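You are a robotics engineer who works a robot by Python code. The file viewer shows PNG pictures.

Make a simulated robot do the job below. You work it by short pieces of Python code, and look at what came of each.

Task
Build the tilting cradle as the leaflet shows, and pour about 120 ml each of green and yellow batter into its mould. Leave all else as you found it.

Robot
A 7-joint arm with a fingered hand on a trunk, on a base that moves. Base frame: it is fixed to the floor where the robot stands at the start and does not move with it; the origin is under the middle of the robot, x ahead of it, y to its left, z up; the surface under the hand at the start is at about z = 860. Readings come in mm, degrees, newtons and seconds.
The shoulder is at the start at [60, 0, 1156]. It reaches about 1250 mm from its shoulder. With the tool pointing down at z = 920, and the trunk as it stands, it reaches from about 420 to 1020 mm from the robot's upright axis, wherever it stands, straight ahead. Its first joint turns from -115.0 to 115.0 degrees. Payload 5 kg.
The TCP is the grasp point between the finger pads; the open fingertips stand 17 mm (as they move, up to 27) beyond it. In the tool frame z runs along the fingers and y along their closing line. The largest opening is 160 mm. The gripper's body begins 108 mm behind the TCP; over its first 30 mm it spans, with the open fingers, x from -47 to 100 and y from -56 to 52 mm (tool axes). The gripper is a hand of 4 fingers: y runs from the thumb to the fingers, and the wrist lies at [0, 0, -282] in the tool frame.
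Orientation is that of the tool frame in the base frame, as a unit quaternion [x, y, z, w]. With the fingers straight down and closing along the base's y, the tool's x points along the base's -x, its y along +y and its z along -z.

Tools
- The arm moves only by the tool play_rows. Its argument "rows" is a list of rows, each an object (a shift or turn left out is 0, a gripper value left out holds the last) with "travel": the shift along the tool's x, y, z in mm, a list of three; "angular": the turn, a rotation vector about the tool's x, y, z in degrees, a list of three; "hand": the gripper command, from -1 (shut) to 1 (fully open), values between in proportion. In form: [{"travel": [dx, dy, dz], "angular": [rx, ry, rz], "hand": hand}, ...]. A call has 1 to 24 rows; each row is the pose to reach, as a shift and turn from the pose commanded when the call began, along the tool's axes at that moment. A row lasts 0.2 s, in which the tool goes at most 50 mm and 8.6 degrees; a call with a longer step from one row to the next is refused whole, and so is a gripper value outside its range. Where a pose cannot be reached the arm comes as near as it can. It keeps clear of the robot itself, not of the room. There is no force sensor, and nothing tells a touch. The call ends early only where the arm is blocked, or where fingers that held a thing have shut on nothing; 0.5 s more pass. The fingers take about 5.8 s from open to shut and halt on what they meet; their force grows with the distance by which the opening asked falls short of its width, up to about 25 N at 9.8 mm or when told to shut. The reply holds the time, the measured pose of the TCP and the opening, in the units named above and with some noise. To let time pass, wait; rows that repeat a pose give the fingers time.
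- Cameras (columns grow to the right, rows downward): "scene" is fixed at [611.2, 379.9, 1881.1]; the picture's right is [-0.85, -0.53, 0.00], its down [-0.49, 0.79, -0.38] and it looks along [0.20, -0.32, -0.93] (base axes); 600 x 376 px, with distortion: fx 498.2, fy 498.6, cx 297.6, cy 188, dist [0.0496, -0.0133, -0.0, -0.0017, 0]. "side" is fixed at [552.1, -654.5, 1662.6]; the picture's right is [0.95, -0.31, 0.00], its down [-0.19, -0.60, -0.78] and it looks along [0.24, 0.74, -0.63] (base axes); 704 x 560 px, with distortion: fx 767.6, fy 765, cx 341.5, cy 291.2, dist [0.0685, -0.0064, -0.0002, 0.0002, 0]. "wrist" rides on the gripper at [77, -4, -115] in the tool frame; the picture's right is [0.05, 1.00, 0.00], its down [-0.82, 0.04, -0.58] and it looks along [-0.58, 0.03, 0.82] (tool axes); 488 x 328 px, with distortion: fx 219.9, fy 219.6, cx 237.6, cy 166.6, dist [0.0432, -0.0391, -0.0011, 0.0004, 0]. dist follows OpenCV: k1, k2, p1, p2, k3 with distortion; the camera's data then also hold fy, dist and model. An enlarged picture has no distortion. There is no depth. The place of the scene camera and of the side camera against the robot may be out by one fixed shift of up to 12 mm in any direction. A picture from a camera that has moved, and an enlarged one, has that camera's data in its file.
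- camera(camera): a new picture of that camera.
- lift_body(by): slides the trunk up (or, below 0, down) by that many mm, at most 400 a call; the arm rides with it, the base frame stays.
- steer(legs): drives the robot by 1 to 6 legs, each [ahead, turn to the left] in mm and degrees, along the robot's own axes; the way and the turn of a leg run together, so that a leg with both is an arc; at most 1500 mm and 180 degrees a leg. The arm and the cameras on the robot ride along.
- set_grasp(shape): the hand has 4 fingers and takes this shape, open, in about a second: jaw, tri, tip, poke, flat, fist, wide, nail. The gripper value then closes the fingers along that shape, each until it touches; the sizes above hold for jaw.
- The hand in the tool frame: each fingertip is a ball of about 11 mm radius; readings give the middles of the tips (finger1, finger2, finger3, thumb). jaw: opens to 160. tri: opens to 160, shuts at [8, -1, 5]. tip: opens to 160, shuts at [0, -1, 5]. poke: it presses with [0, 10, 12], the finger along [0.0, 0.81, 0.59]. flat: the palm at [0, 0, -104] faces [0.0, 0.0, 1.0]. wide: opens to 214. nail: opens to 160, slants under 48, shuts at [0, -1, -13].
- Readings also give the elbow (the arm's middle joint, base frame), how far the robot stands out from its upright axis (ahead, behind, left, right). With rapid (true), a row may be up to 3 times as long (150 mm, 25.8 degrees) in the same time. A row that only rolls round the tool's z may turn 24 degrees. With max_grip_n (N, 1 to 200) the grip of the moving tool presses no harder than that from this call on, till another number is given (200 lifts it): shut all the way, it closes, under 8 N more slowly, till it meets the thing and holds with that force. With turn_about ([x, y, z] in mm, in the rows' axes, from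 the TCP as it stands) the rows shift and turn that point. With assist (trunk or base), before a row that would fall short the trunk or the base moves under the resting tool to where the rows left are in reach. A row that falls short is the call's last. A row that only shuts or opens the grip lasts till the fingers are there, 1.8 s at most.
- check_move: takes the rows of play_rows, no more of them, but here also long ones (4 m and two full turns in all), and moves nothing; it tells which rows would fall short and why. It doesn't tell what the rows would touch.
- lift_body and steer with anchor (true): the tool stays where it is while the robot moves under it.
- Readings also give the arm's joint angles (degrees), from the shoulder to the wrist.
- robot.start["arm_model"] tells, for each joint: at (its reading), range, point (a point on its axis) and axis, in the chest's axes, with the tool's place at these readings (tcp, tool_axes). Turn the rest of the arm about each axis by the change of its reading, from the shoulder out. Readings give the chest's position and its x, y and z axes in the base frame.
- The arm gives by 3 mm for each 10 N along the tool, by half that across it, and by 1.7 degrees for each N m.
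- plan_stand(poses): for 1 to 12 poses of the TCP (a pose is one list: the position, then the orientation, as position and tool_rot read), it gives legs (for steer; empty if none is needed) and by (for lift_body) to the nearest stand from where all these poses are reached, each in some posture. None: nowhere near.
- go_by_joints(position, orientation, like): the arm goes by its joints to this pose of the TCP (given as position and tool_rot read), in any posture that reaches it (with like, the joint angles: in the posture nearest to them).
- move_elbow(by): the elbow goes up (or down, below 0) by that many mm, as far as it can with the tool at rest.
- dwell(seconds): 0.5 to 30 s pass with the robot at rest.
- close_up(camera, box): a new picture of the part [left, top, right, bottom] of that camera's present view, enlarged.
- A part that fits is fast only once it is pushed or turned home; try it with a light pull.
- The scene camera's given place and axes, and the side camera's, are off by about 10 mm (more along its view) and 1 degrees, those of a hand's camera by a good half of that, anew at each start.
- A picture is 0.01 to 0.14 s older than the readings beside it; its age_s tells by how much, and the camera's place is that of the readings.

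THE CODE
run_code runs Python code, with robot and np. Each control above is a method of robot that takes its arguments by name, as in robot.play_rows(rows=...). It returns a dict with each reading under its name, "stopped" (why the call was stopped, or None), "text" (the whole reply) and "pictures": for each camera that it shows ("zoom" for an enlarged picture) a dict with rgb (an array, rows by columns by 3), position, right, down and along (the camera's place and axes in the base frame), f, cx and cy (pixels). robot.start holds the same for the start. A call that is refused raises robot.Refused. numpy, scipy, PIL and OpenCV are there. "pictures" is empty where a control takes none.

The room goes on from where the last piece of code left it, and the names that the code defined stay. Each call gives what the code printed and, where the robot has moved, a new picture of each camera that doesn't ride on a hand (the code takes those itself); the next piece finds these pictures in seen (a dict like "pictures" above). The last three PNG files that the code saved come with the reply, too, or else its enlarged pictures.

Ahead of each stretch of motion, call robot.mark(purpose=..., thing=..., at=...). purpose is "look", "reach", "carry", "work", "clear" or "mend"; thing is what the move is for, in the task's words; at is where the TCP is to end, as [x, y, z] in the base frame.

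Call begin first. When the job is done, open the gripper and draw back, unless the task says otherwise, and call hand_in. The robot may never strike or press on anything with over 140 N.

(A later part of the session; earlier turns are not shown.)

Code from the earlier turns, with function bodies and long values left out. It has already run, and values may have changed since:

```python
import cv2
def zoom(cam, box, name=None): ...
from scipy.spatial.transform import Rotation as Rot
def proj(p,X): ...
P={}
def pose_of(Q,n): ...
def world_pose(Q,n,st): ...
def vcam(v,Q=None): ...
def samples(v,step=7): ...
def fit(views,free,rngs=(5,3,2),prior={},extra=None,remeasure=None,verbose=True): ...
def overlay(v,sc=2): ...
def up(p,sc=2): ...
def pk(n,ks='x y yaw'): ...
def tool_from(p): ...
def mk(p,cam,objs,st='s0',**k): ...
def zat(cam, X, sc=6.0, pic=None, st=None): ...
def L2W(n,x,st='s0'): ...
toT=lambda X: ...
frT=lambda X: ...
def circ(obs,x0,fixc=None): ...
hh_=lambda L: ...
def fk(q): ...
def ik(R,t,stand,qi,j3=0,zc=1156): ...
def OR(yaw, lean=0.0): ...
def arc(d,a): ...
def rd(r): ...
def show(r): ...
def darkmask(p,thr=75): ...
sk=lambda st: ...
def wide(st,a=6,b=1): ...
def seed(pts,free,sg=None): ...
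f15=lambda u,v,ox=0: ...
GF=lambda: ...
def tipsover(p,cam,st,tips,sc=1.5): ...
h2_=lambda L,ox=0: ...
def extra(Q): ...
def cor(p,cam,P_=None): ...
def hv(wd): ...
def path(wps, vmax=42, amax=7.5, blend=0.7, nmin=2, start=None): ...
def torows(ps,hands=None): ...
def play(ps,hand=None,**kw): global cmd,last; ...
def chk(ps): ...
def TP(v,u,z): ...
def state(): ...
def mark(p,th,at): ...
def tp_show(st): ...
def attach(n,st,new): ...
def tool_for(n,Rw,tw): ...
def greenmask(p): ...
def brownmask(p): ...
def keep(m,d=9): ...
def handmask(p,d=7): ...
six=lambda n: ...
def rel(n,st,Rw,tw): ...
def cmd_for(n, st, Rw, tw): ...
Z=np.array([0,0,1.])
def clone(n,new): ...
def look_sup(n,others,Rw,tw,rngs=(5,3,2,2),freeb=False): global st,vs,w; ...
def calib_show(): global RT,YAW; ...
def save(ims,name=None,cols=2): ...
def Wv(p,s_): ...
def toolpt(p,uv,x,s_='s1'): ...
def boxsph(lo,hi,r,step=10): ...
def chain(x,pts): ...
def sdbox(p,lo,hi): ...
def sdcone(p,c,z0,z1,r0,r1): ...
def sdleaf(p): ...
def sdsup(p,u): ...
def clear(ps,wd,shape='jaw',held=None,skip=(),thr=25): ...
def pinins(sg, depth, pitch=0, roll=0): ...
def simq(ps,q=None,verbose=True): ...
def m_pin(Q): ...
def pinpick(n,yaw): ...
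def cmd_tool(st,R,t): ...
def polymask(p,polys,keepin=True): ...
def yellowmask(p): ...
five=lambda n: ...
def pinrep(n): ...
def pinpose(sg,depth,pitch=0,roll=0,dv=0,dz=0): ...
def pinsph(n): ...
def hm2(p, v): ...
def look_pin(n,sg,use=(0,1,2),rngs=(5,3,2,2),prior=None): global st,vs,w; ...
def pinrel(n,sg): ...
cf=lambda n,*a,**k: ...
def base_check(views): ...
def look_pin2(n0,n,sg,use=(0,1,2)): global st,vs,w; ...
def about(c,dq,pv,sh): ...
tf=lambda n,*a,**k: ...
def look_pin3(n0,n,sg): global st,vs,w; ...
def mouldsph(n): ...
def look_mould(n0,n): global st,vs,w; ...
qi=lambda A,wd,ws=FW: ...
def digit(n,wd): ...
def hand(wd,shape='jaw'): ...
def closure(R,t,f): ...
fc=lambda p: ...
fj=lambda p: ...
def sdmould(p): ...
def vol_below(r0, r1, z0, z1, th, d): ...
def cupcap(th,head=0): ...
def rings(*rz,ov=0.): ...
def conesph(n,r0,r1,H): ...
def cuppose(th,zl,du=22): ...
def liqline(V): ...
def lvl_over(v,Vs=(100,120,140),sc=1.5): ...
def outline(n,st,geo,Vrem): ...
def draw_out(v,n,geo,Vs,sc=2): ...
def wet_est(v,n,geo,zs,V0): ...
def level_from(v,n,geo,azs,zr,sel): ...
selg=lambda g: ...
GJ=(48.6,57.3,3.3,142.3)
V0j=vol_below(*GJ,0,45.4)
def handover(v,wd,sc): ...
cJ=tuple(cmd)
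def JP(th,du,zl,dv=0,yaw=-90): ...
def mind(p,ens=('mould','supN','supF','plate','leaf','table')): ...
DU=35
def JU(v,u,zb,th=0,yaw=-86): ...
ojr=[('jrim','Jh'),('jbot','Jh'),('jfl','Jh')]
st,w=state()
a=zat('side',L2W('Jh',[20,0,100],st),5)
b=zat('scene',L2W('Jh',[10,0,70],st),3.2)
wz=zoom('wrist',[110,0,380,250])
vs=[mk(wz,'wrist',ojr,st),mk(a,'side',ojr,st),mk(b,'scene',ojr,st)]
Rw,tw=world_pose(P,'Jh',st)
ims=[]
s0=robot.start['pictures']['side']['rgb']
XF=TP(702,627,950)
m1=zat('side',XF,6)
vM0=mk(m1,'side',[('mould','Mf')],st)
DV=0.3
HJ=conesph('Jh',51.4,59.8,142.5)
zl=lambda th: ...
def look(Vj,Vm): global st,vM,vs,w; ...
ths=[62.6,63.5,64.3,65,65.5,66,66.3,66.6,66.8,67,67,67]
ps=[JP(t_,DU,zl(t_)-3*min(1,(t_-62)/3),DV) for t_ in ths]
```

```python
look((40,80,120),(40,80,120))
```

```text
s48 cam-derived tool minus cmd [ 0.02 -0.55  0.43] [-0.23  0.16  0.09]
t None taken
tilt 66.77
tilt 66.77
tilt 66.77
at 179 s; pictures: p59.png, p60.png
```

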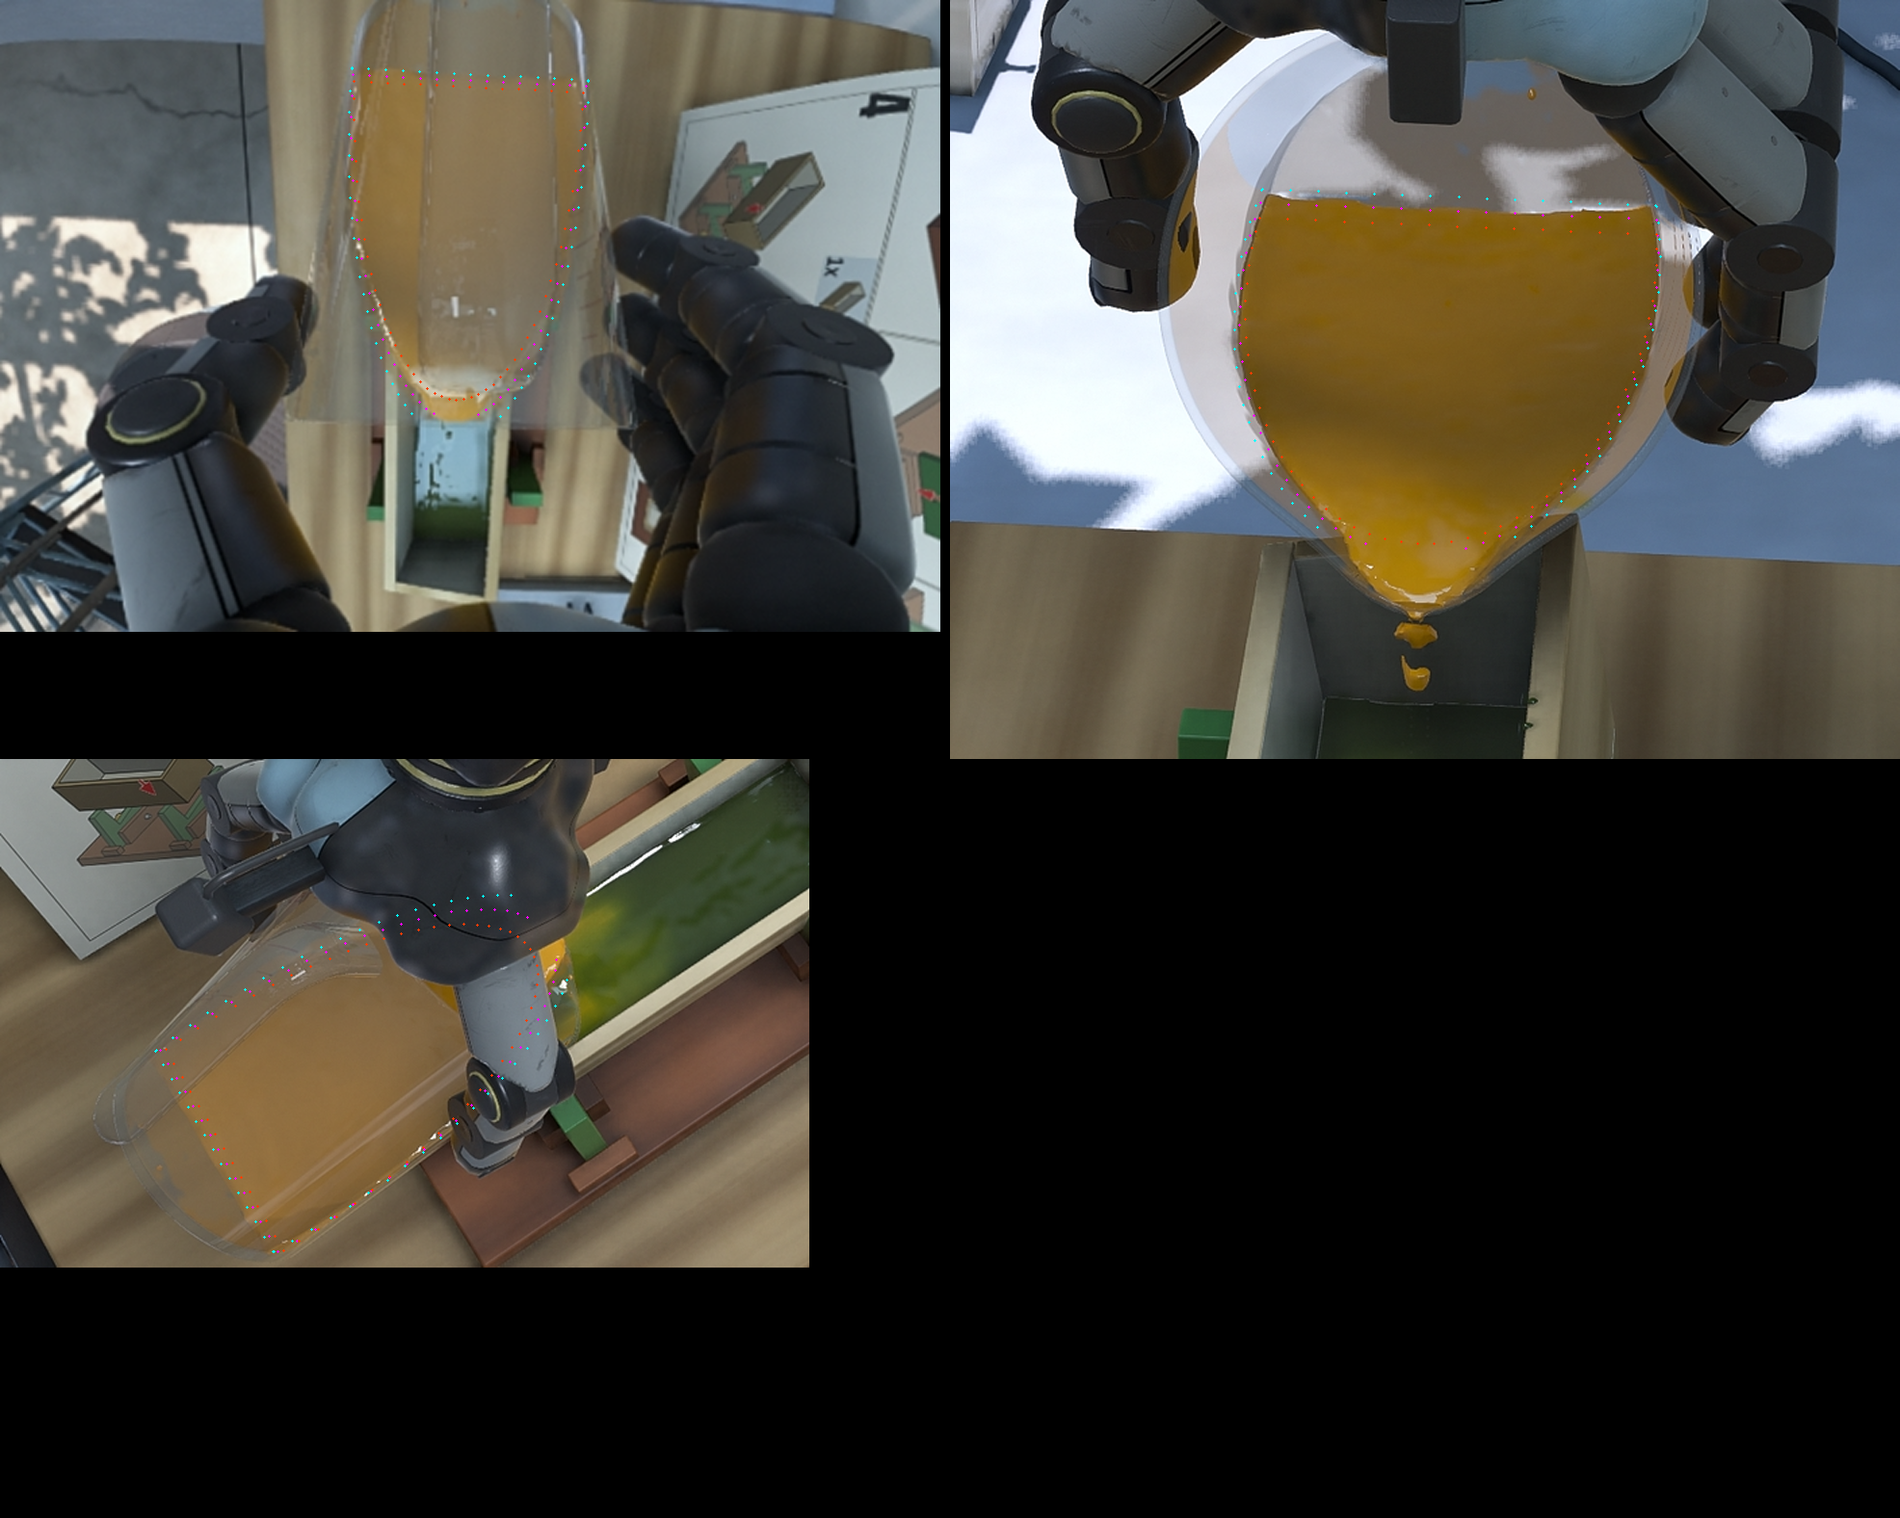

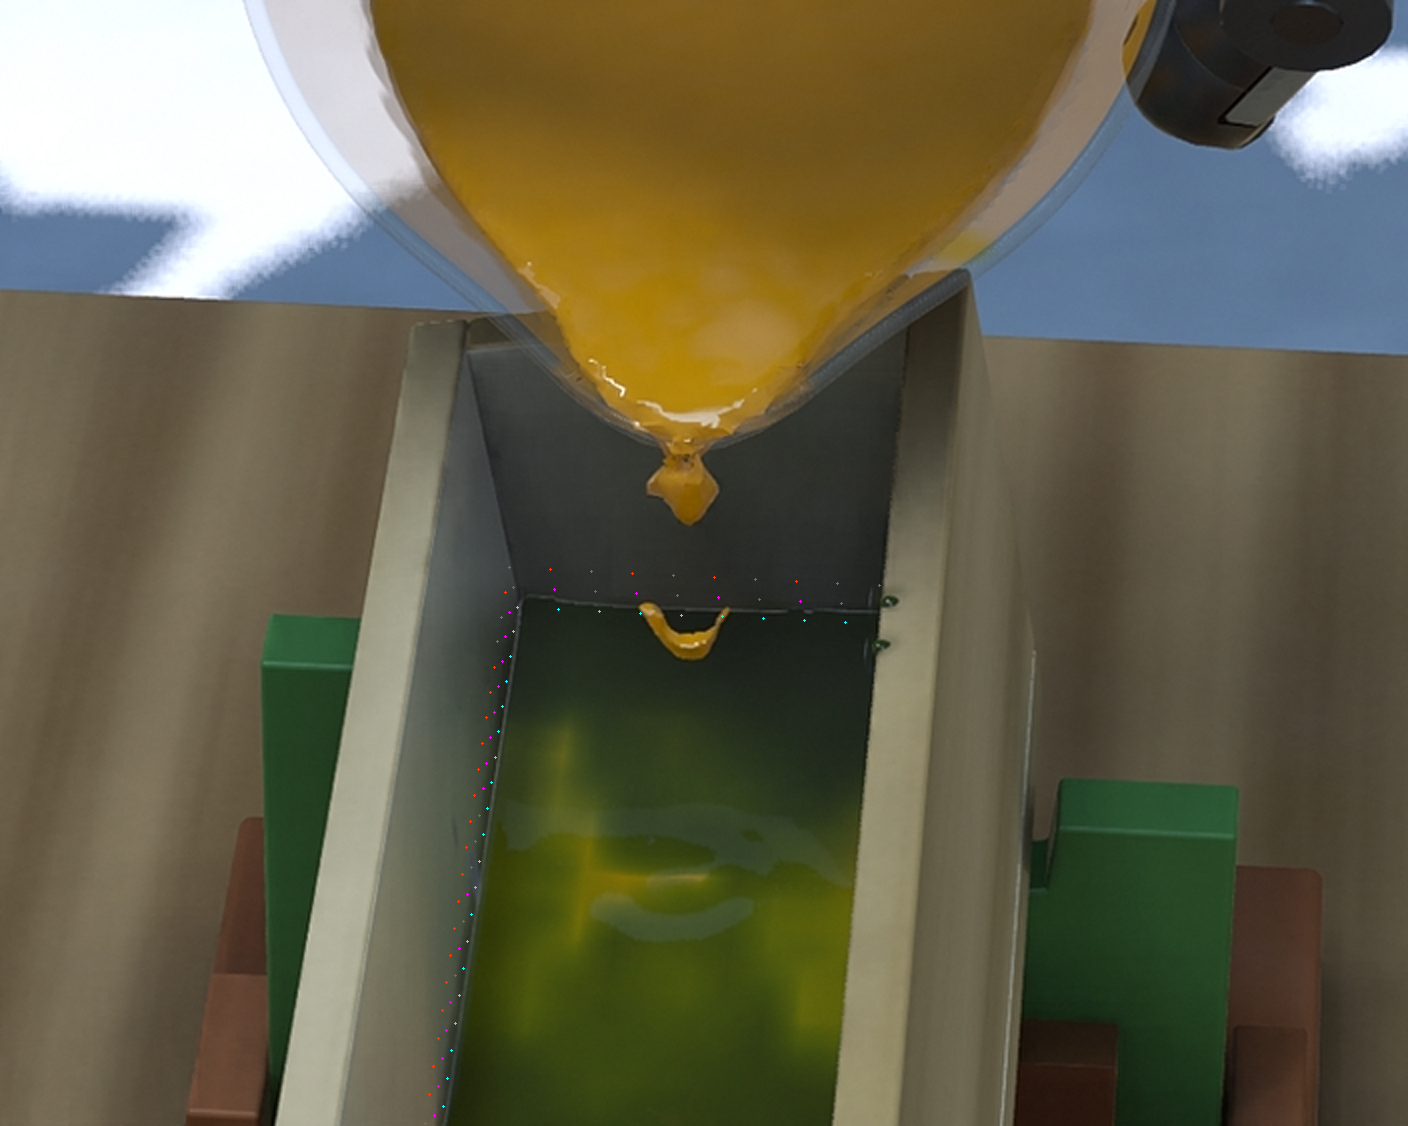

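```python
ths=[67.6,68.4,69.2,69.9,70.4,70.8,71.1,71.2]
ps=[JP(t_,DU,zl(t_)-3,DV) for t_ in ths]
play(ps)
r=robot.dwell(seconds=3);print(r['text'][:80])
look((80,100,120),(80,100,120))
```

```text
t 184.4 stopped None T [ 703.81  618.7  1067.6 ] err [-1.02  1.56 -0.56] [-0.06, -0.04, 0.02] w 100.3 q [27.4, 24.3, 7.6, 107.4, 31.6, 37.8, 9.3] tips [[29.7, 55.7, 5.7], [0.6, 62.5, 6.6], [-29.4, 59.6, 6.4], [0.5, -71.6, 4.1]]
t: 187.8
position: [888.7, 297.4, 1067.8]
tool_rot: [0.811, 0.539, 0.191, -0.124
s49 cam-derived tool minus cmd [ 0.21 -0.31  1.82] [-0.09 -0.13  0.02]
t None taken
tilt 71.11
tilt 71.11
tilt 71.11
at 191 s; pictures: scene, side, p61.png, p62.png
```

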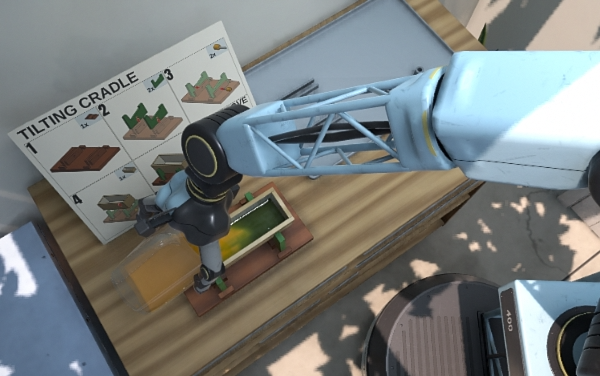

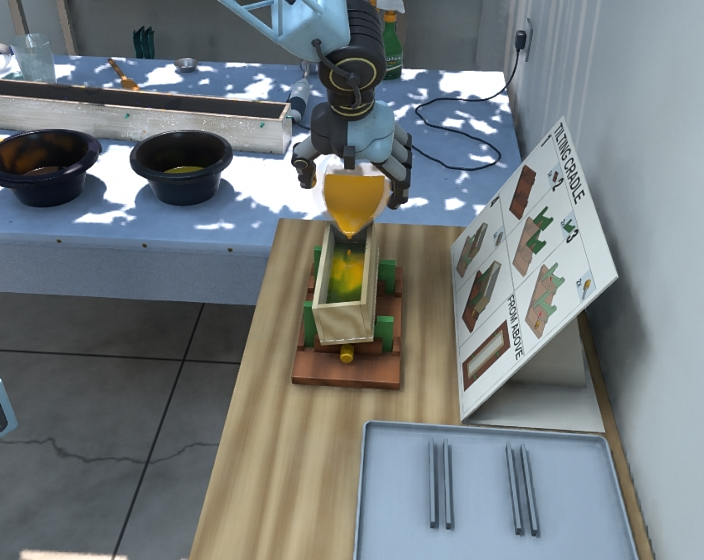

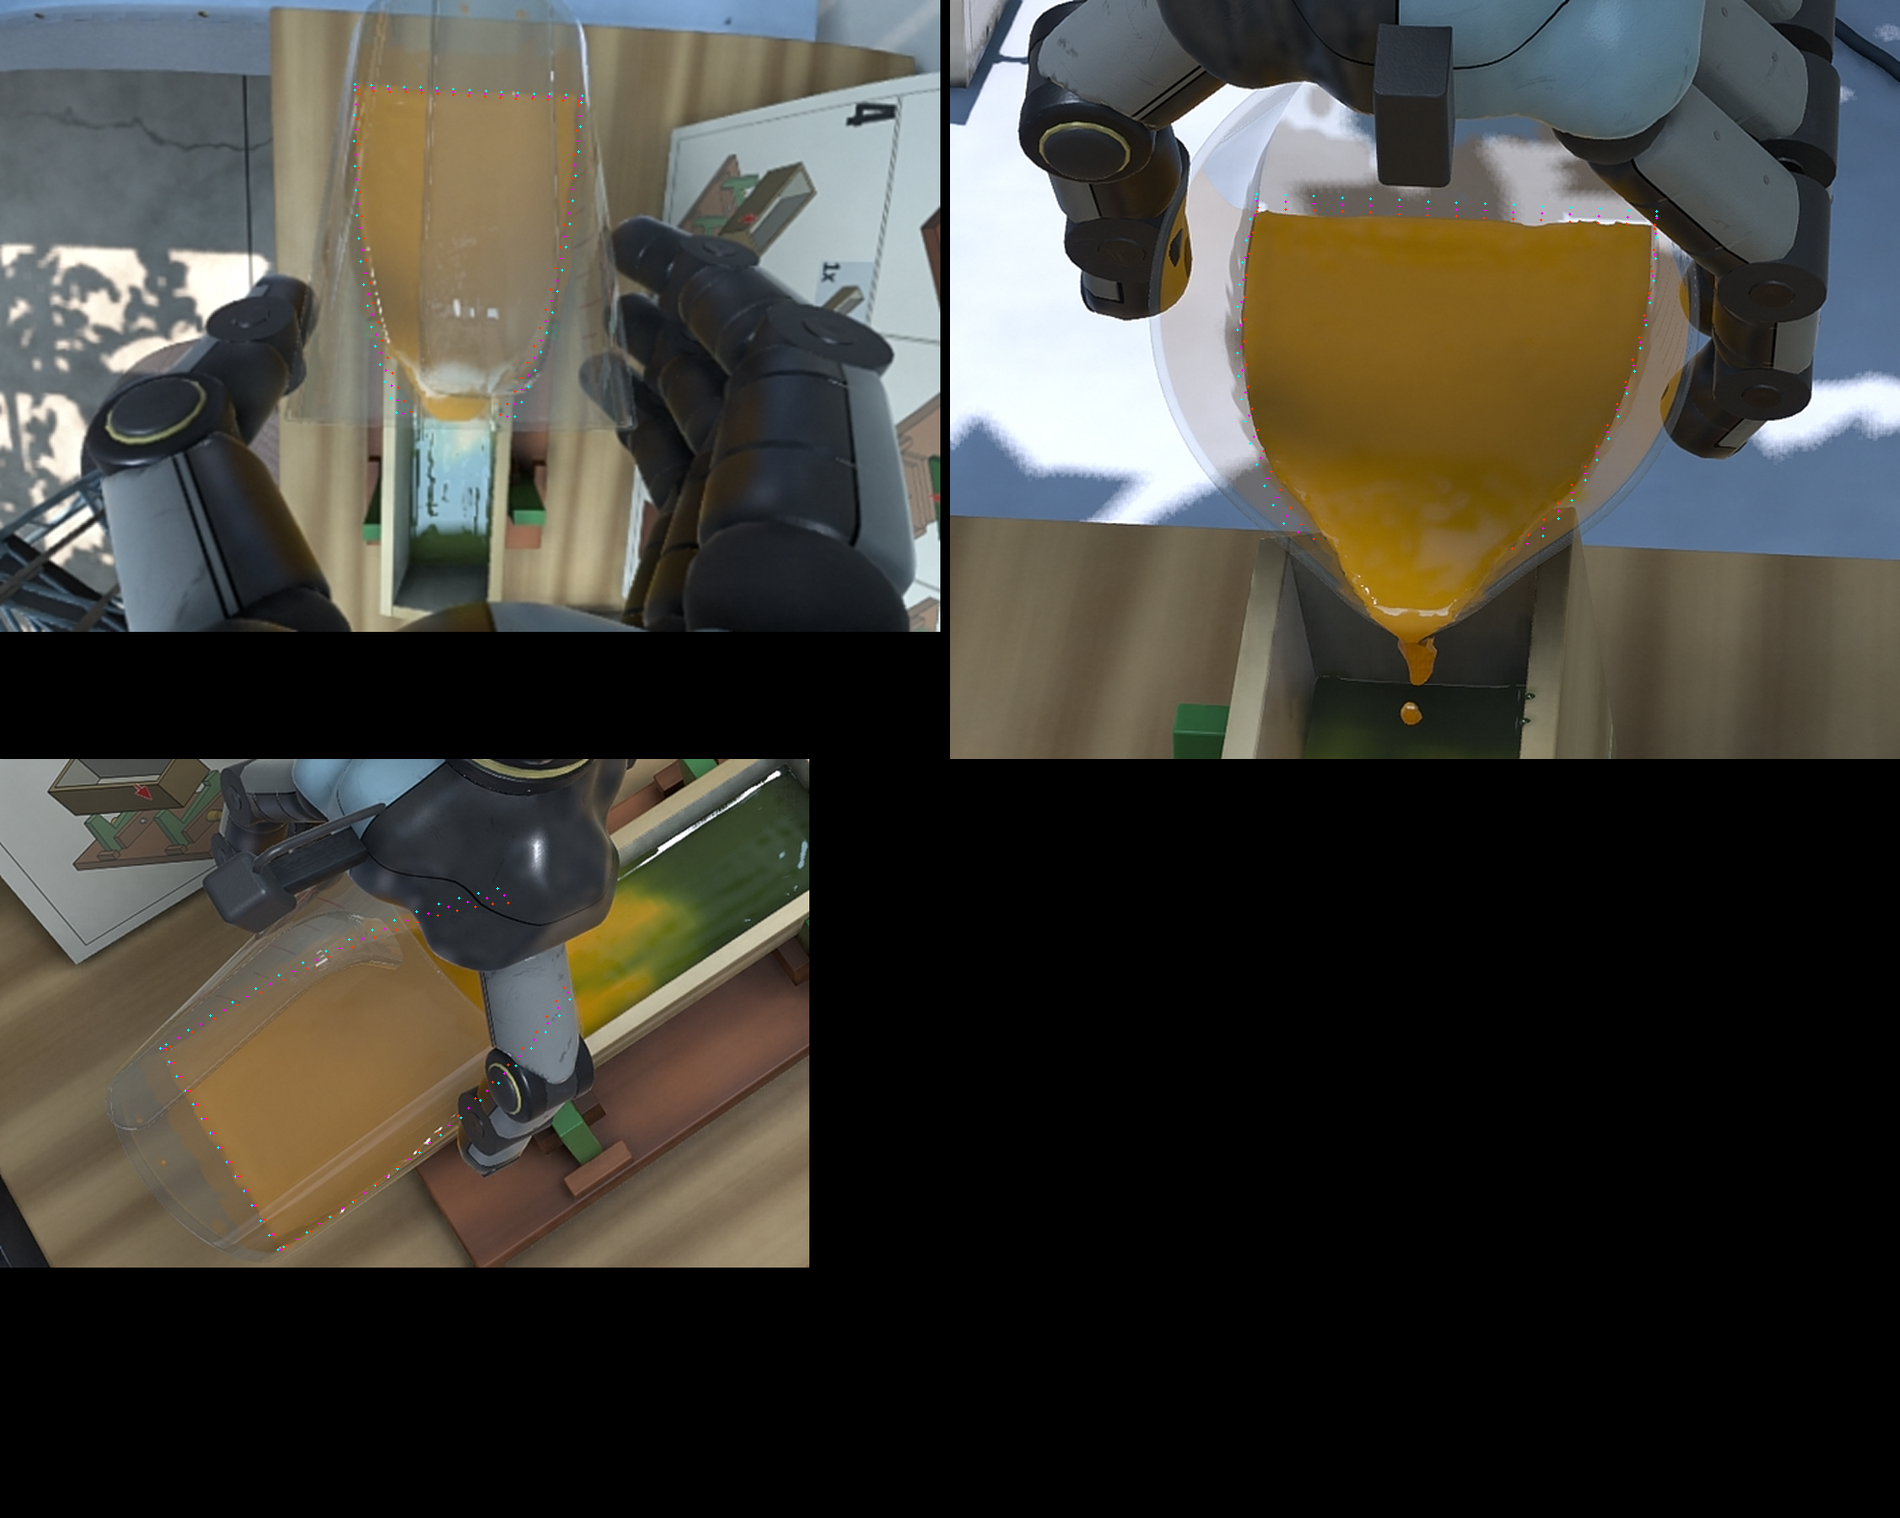

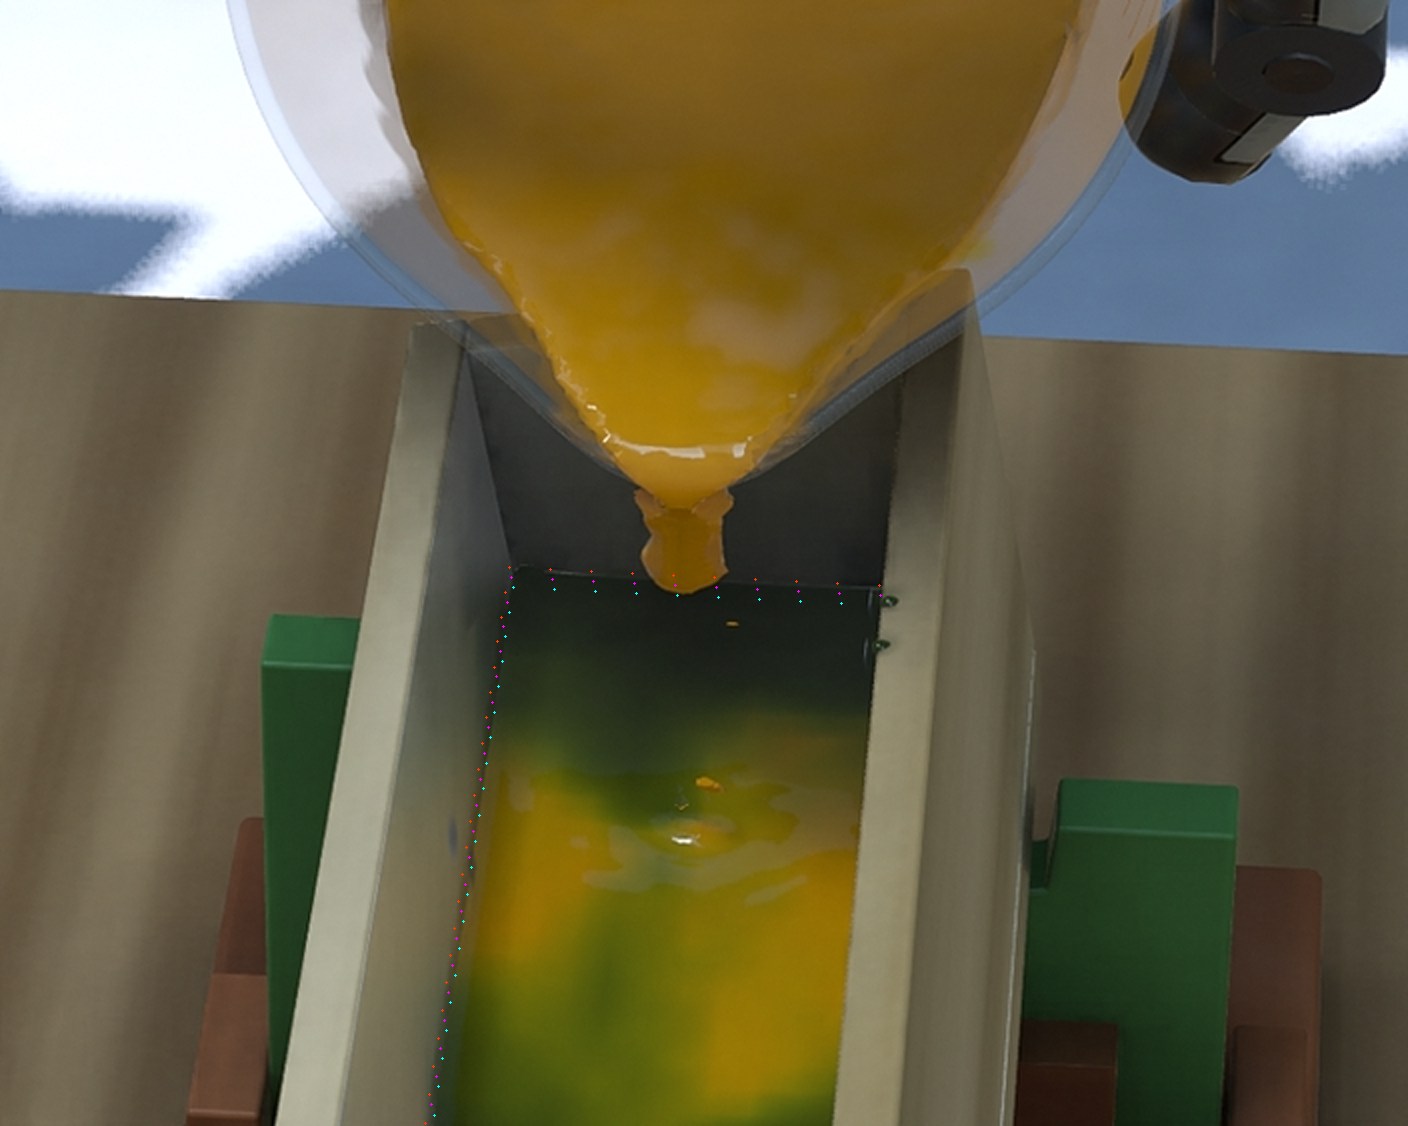

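```python
play([JP(t_,DU,zl(t_)+k,DV) for t_,k in [(66.5,-1),(61,1),(56,2),(52.5,2),(50.6,1),(50,1)]])
look((100,120,140),(100,120,140))
```

```text
t 196.1 stopped None T [ 704.86  634.85 1089.8 ] err [0.04 0.77 0.9 ] [0.04, -0.31, -0.18] w 100.1 q [9.6, 28.1, -4.6, 93.9, 7.3, 54.6, 36.1] tips [[29.7, 55.7, 5.7], [0.6, 62.5, 6.6], [-29.4, 59.6, 6.4], [0.5, -71.6, 4.1]]
s50 cam-derived tool minus cmd [ 1.28  0.89 -0.03] [ 0.06 -0.14 -0.04]
t None taken
tilt 50.06
tilt 50.06
tilt 50.06
at 199 s; pictures: scene, side, p63.png, p64.png
```

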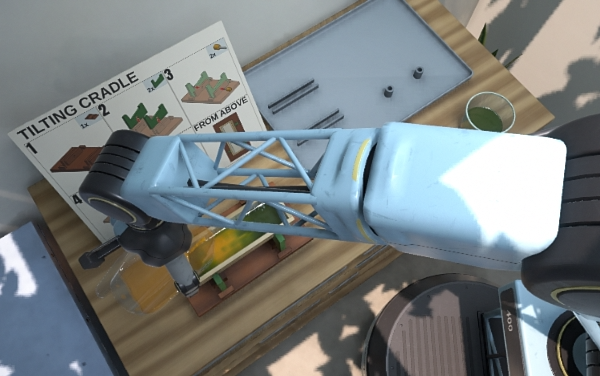

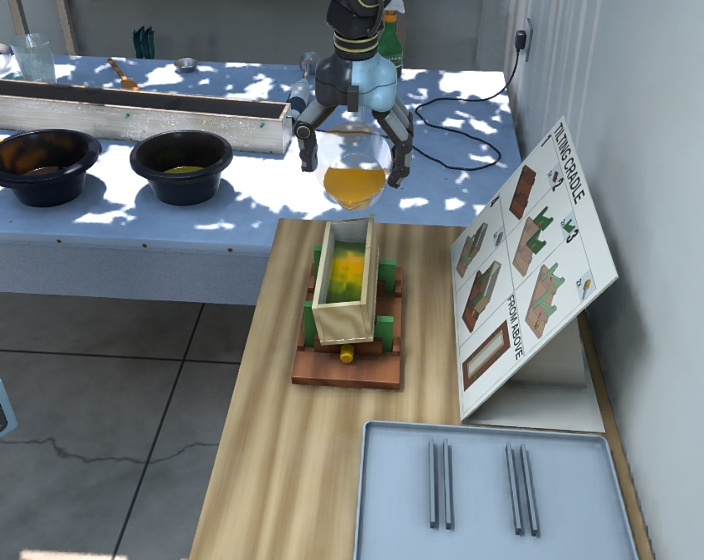

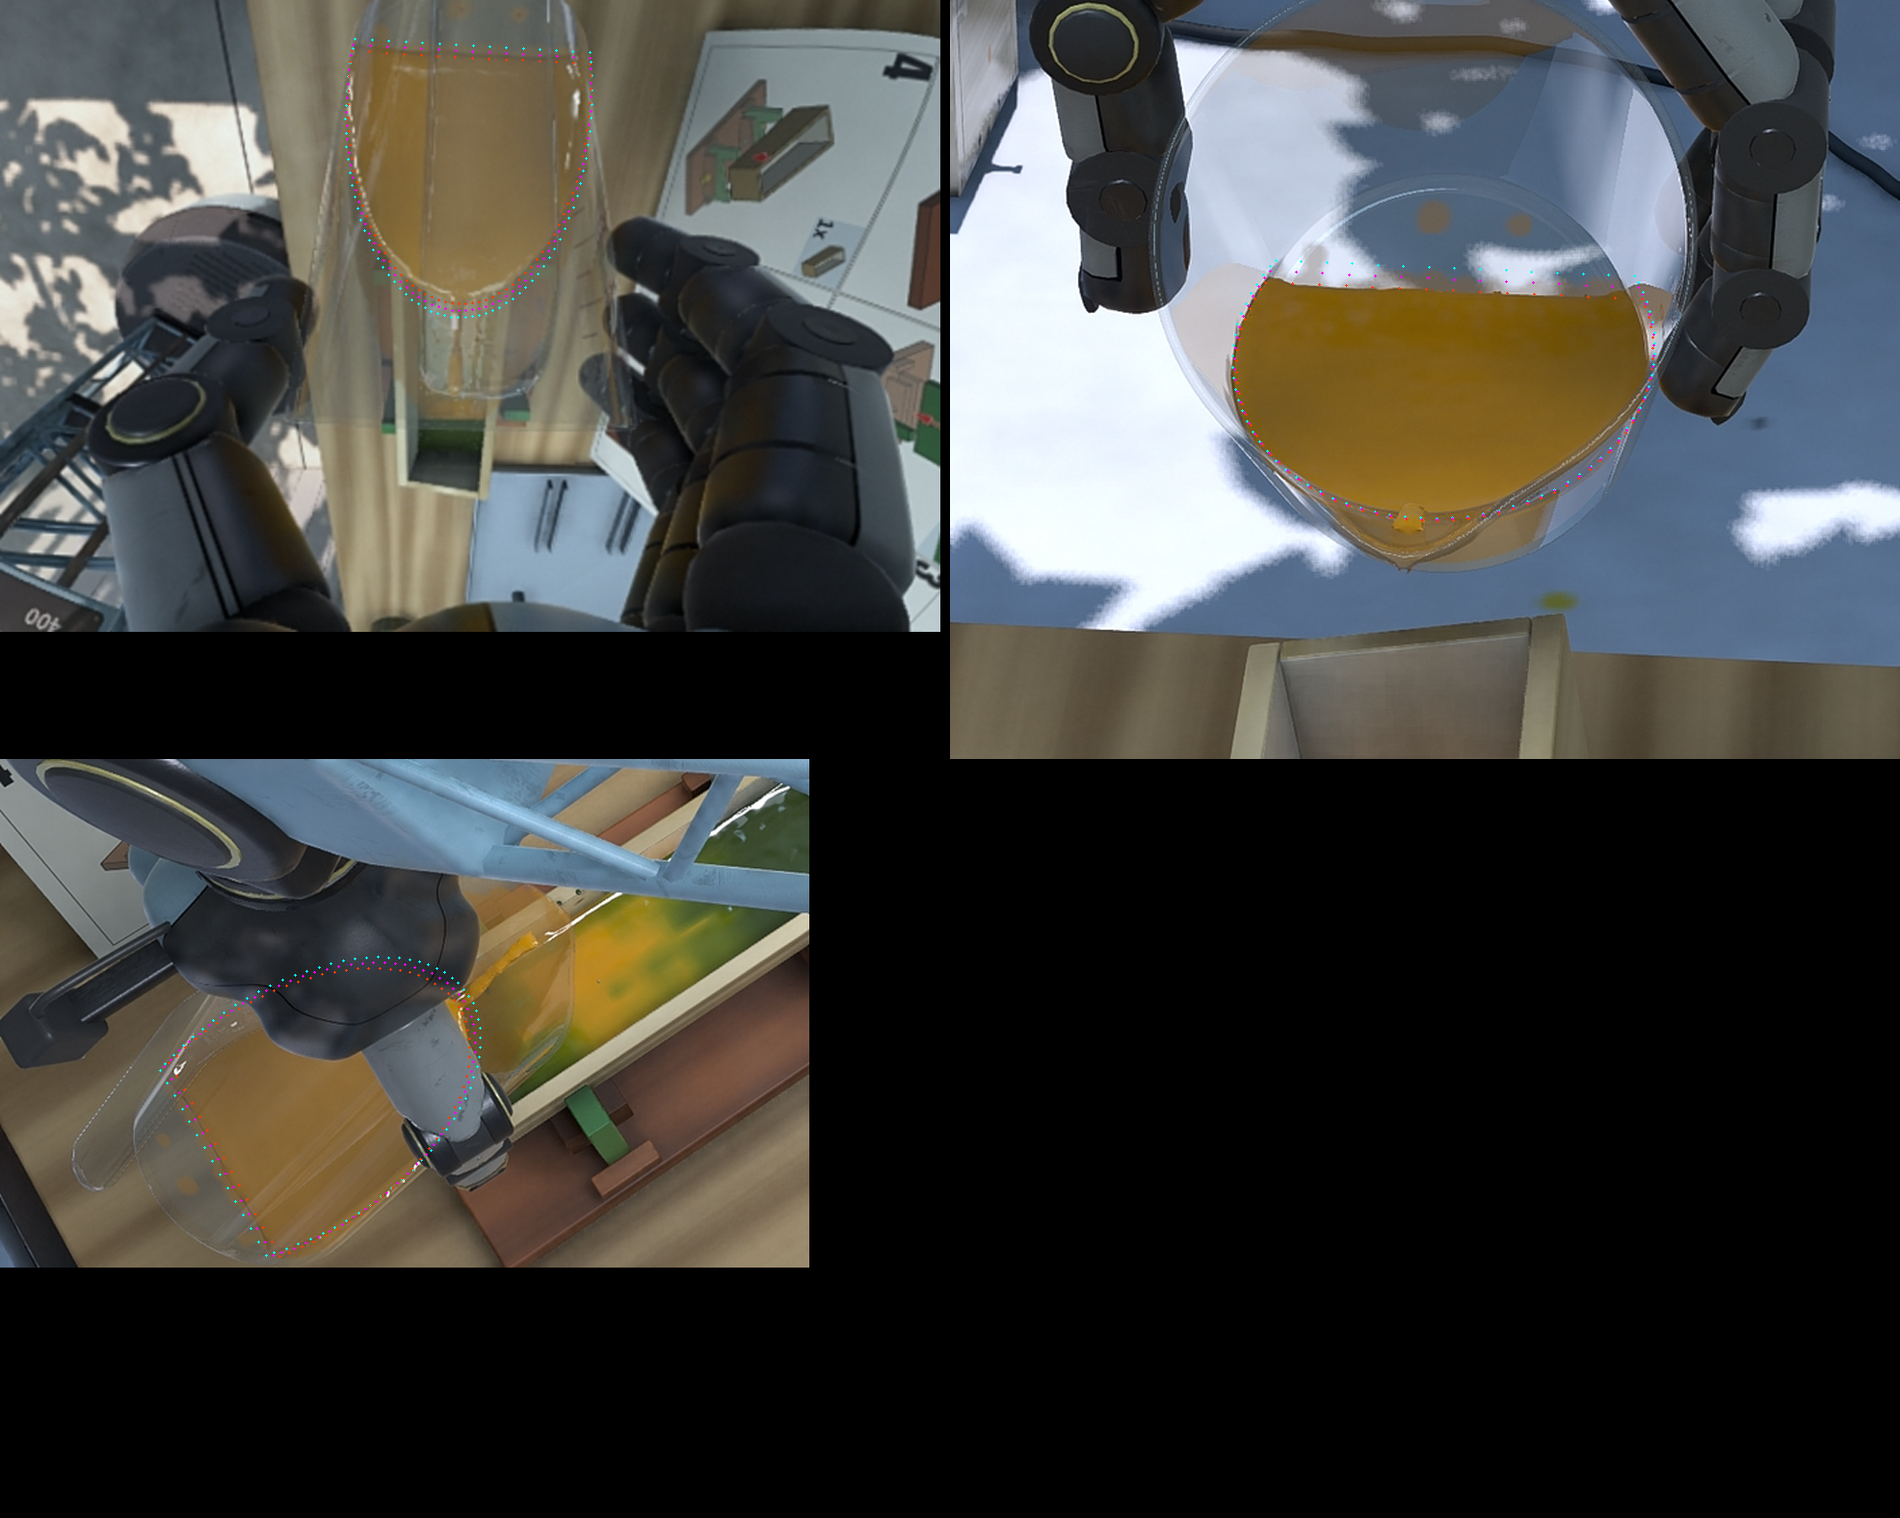

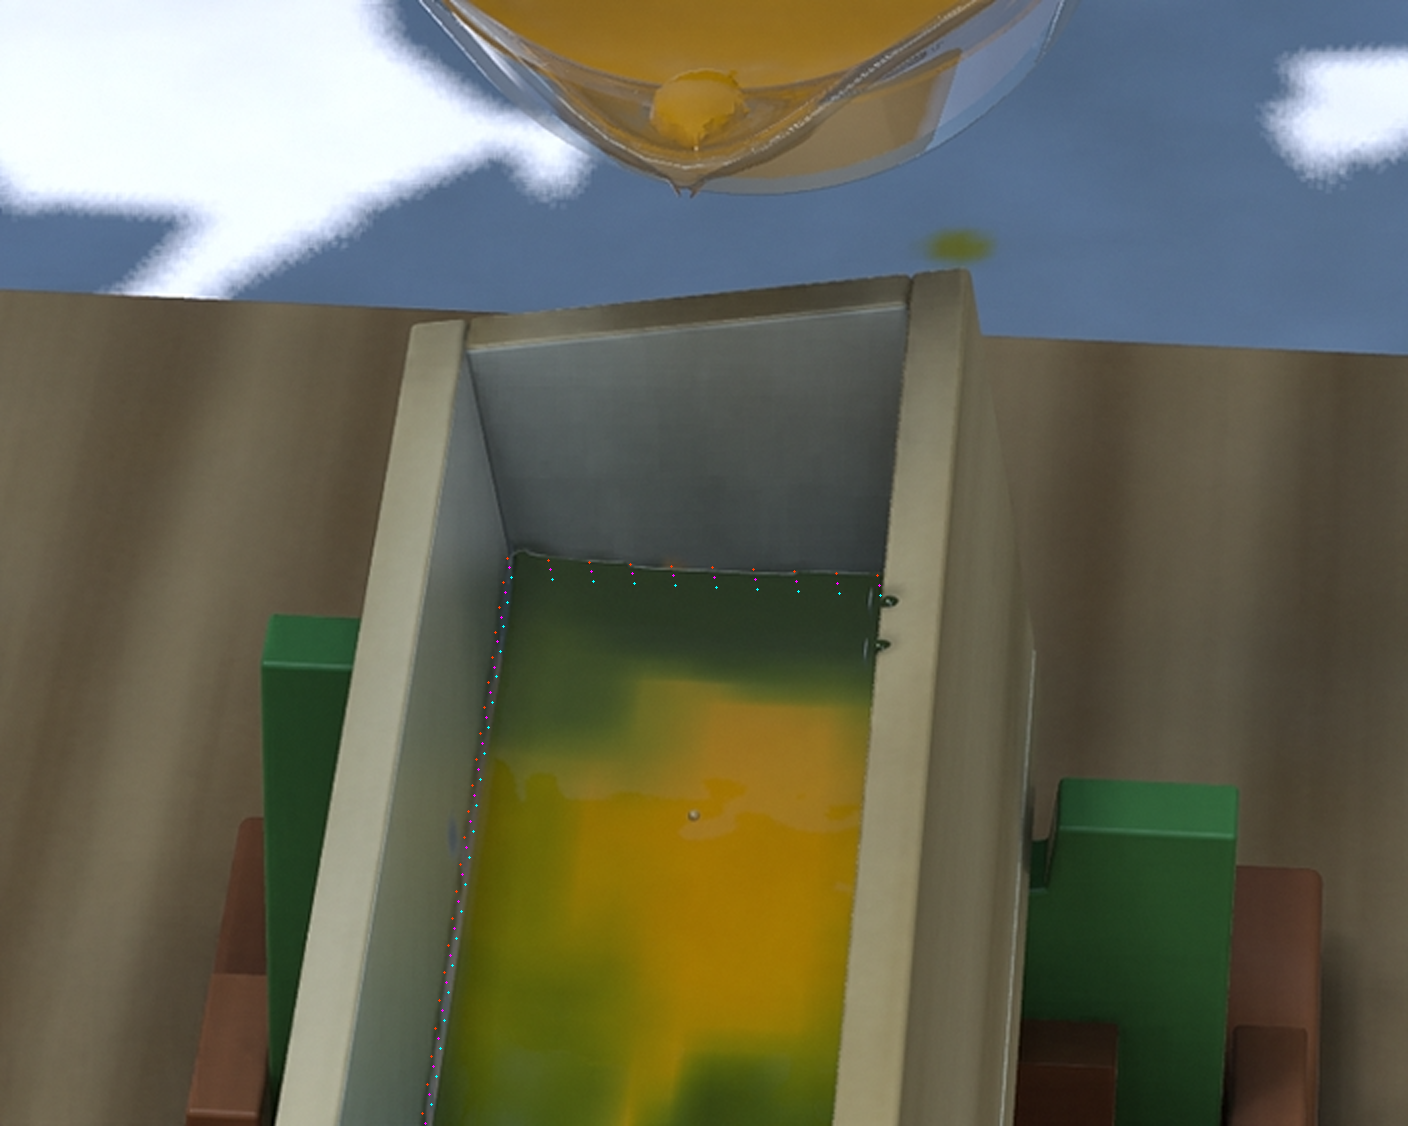

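```python
st,w=state()
m=zat('side',XF,6);vM1=mk(m,'side',[('mould','Mf')],st)
def crop(im,b,k): return cv2.resize(im[b[1]:b[3],b[0]:b[2]],None,fx=k,fy=k,interpolation=cv2.INTER_CUBIC)
A=crop(lvl_over(vM0,(117,137,157),2),(480,500,920,700),2);B=crop(lvl_over(vM1,(237,257,277),2),(480,500,920,700),2)
save([A,B],cols=1)
Xn=TP(705,422,945)
wn=zat('wrist',Xn,5,st=st);vw=mk(wn,'wrist',[('mould','Mf')],st)
sn=zat('scene',TP(700,470,950),6);vsn=mk(sn,'scene',[('mould','Mf')],st)
save([lvl_over(vw,(222,242,262),2),lvl_over(vsn,(222,242,262),2)],cols=1)
print(cJ[1],toT(cJ[1]))
Rh,th_=pose_of(P,'Jh');Rj,tj=world_pose(P,'J','s0');print(toT(tj),toT(cJ[0]@th_+cJ[1]))
cB=tool_for('Jh',Rj,tj);print(toT(cB[1]),np.degrees(Rot.from_matrix(cB[0].T@cJ[0]).as_rotvec()))
```

```text
s51 cam-derived tool minus cmd [ 1.28  0.89 -0.03] [ 0.06 -0.14 -0.04]
[675.87 -34.62 968.89] [636.99 228.57 968.89]
[634.16 224.53 862.  ] [633.37 224.65 862.93]
[637.53 227.94 967.99] [ 0.19 -0.27 -0.03]
at 199 s; pictures: p65.png, p66.png
```

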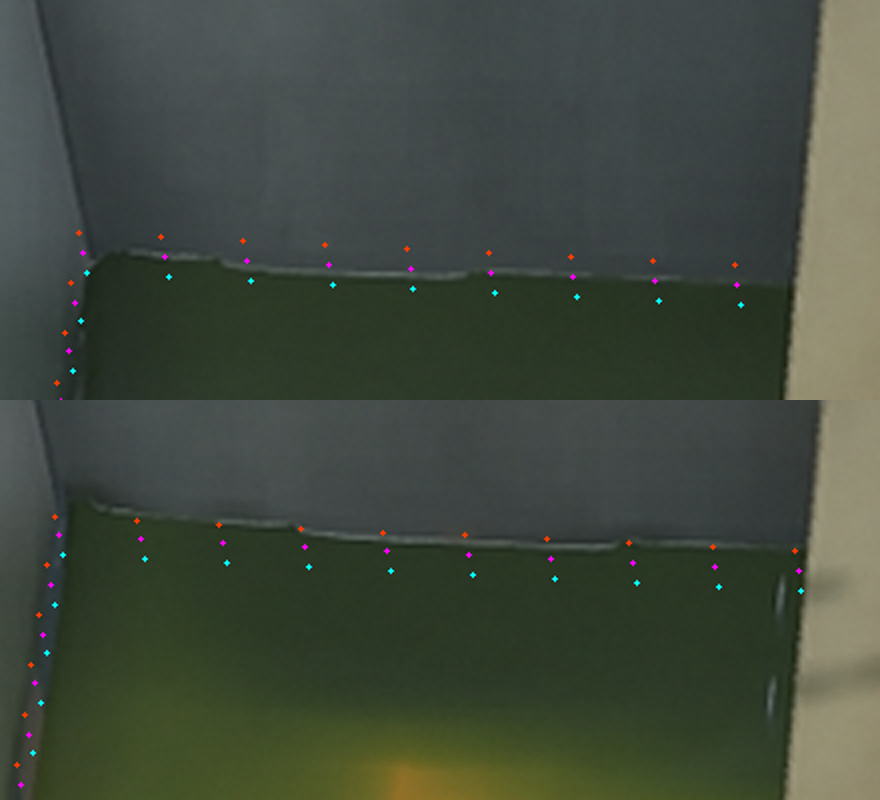

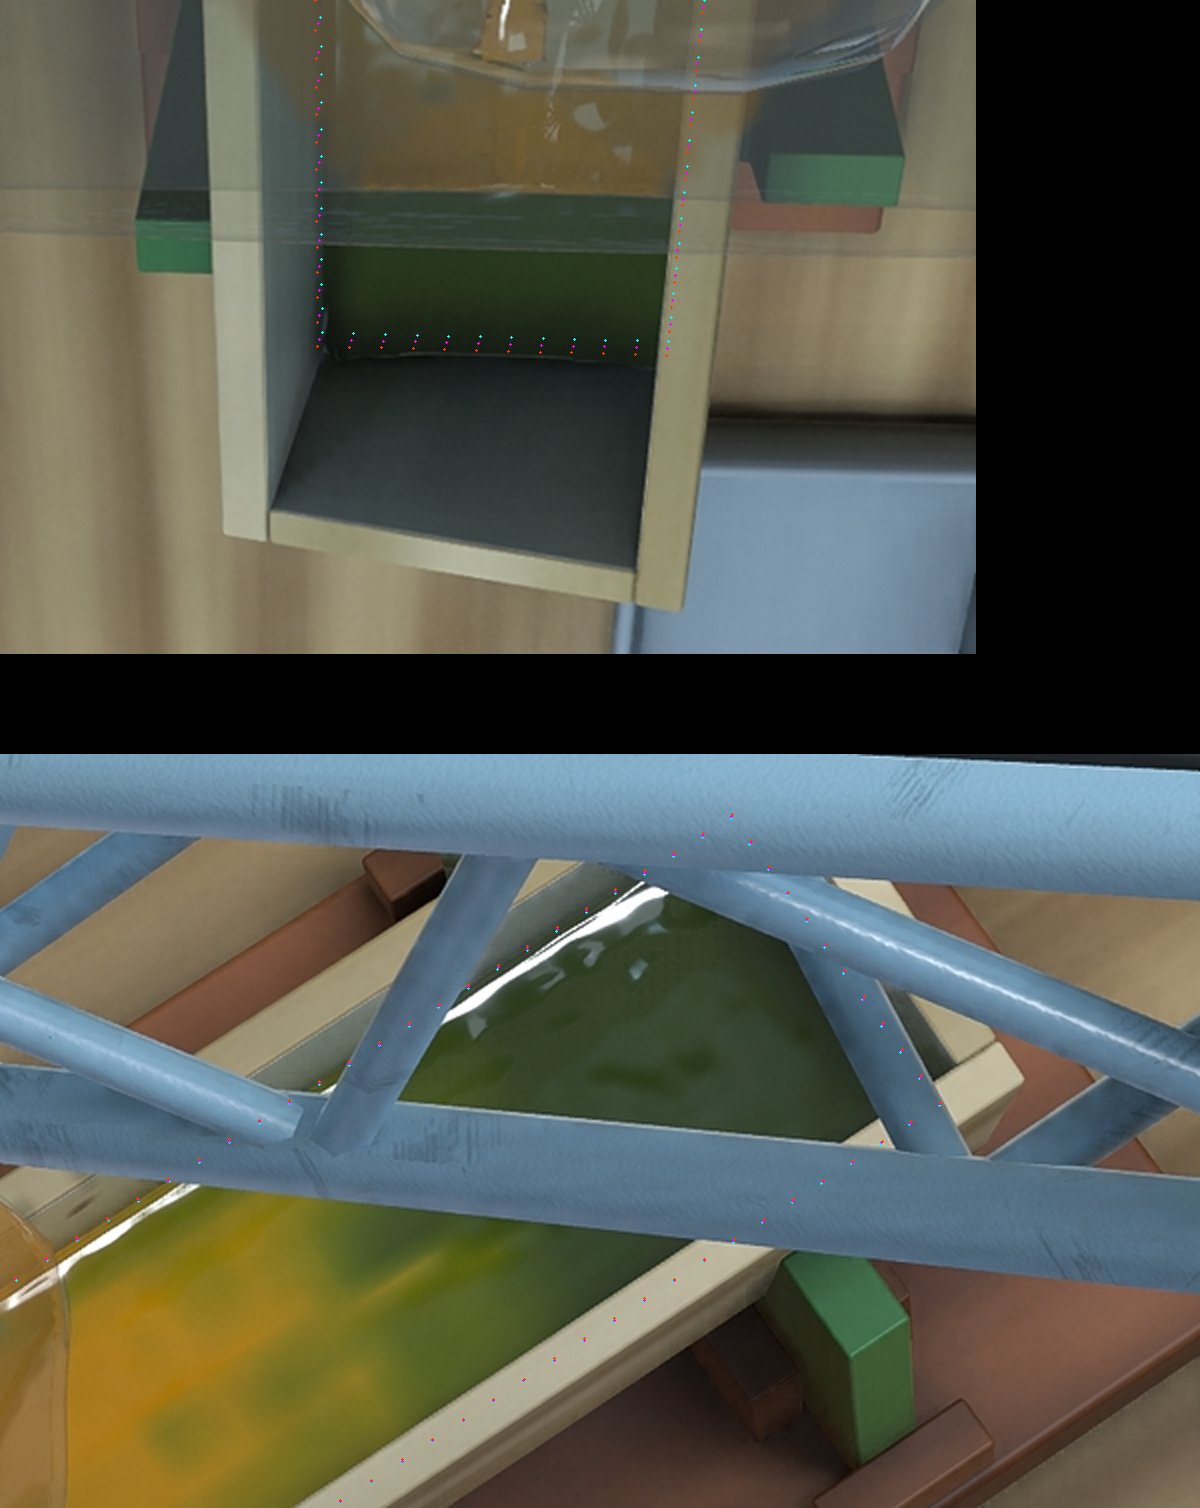

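```python
cB=(cJ[0],TP(637.6,228.4,968.2))
wps=[JU(702,680,1054,39,-90),JU(696,540,1048,23,-89.6),JU(672,360,1032,8,-88),JU(640,238,985,1,-86.3),(cB[0],cB[1]+25*Z)]
p1=path(wps+[(cB[0],cB[1]+7*Z)],vmax=32,amax=4.5,blend=1.3)
ps=p1+[(cB[0],cB[1]+3*Z),cB]
clear(ps,100.3,held=HJ,skip=['jug','handle'],thr=60)
print([np.round(toT(p[1]),1).tolist() for p in ps[-8:]]);print([mind(p)[1] for p in ps])
assert min(mind(p,('mould','supN','supF','plate','leaf'))[1] for p in ps)>12 and len(ps)<=24
mark('carry','jug of yellow batter',cB[1])
play(ps)
st,w=state()
a=zat('side',L2W('Jh',[0,0,60],st),3.5)
vs=[mk(w,'wrist',[(o,'J') for o,_ in ojr],st),mk(a,'side',[(o,'J') for o,_ in ojr],st)]
print(toT(L2W('Jh',[0,0,0],st)))
save([overlay(vs[0],2),overlay(vs[1],1.4)],cols=2)
```

```text
22 clearance [('held-table', 0.6, 21), ('held-mould', 18.5, 2), ('cam-mould', 35.1, 21), ('held-tray', 54.8, 21)]
[[650.0, 262.2, 1091.8], [644.8, 245.9, 1070.2], [641.4, 236.6, 1043.1], [639.3, 231.8, 1012.8], [638.0, 229.2, 985.0], [637.6, 228.4, 975.2], [637.6, 228.4, 971.2], [637.6, 228.4, 968.2]]
[19.0, 20.3, 18.5, 26.6, 31.0, 33.3, 34.6, 35.2, 35.1, 37.6, 41.4, 45.1, 56.8, 77.9, 100.7, 101.6, 75.3, 45.3, 17.4, 7.6, 3.6, 0.6]
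t 203.4 stopped None T [635.12 229.23 968.5 ] err [-2.48  0.83  0.3 ] [0.3, -0.18, -0.43] w 100.1 q [4.7, 31.1, -21.0, 125.9, -37.7, 52.7, 55.9] tips [[29.7, 55.7, 5.7], [0.6, 62.5, 6.6], [-29.7, 59.3, 6.9], [0.5, -71.6, 4.1]]
s52 cam-derived tool minus cmd [-0.94 -0.24  0.33] [ 0.36 -0.21 -0.3 ]
[633.42 224.92 862.54]
at 203 s; pictures: scene, side, p67.png
```

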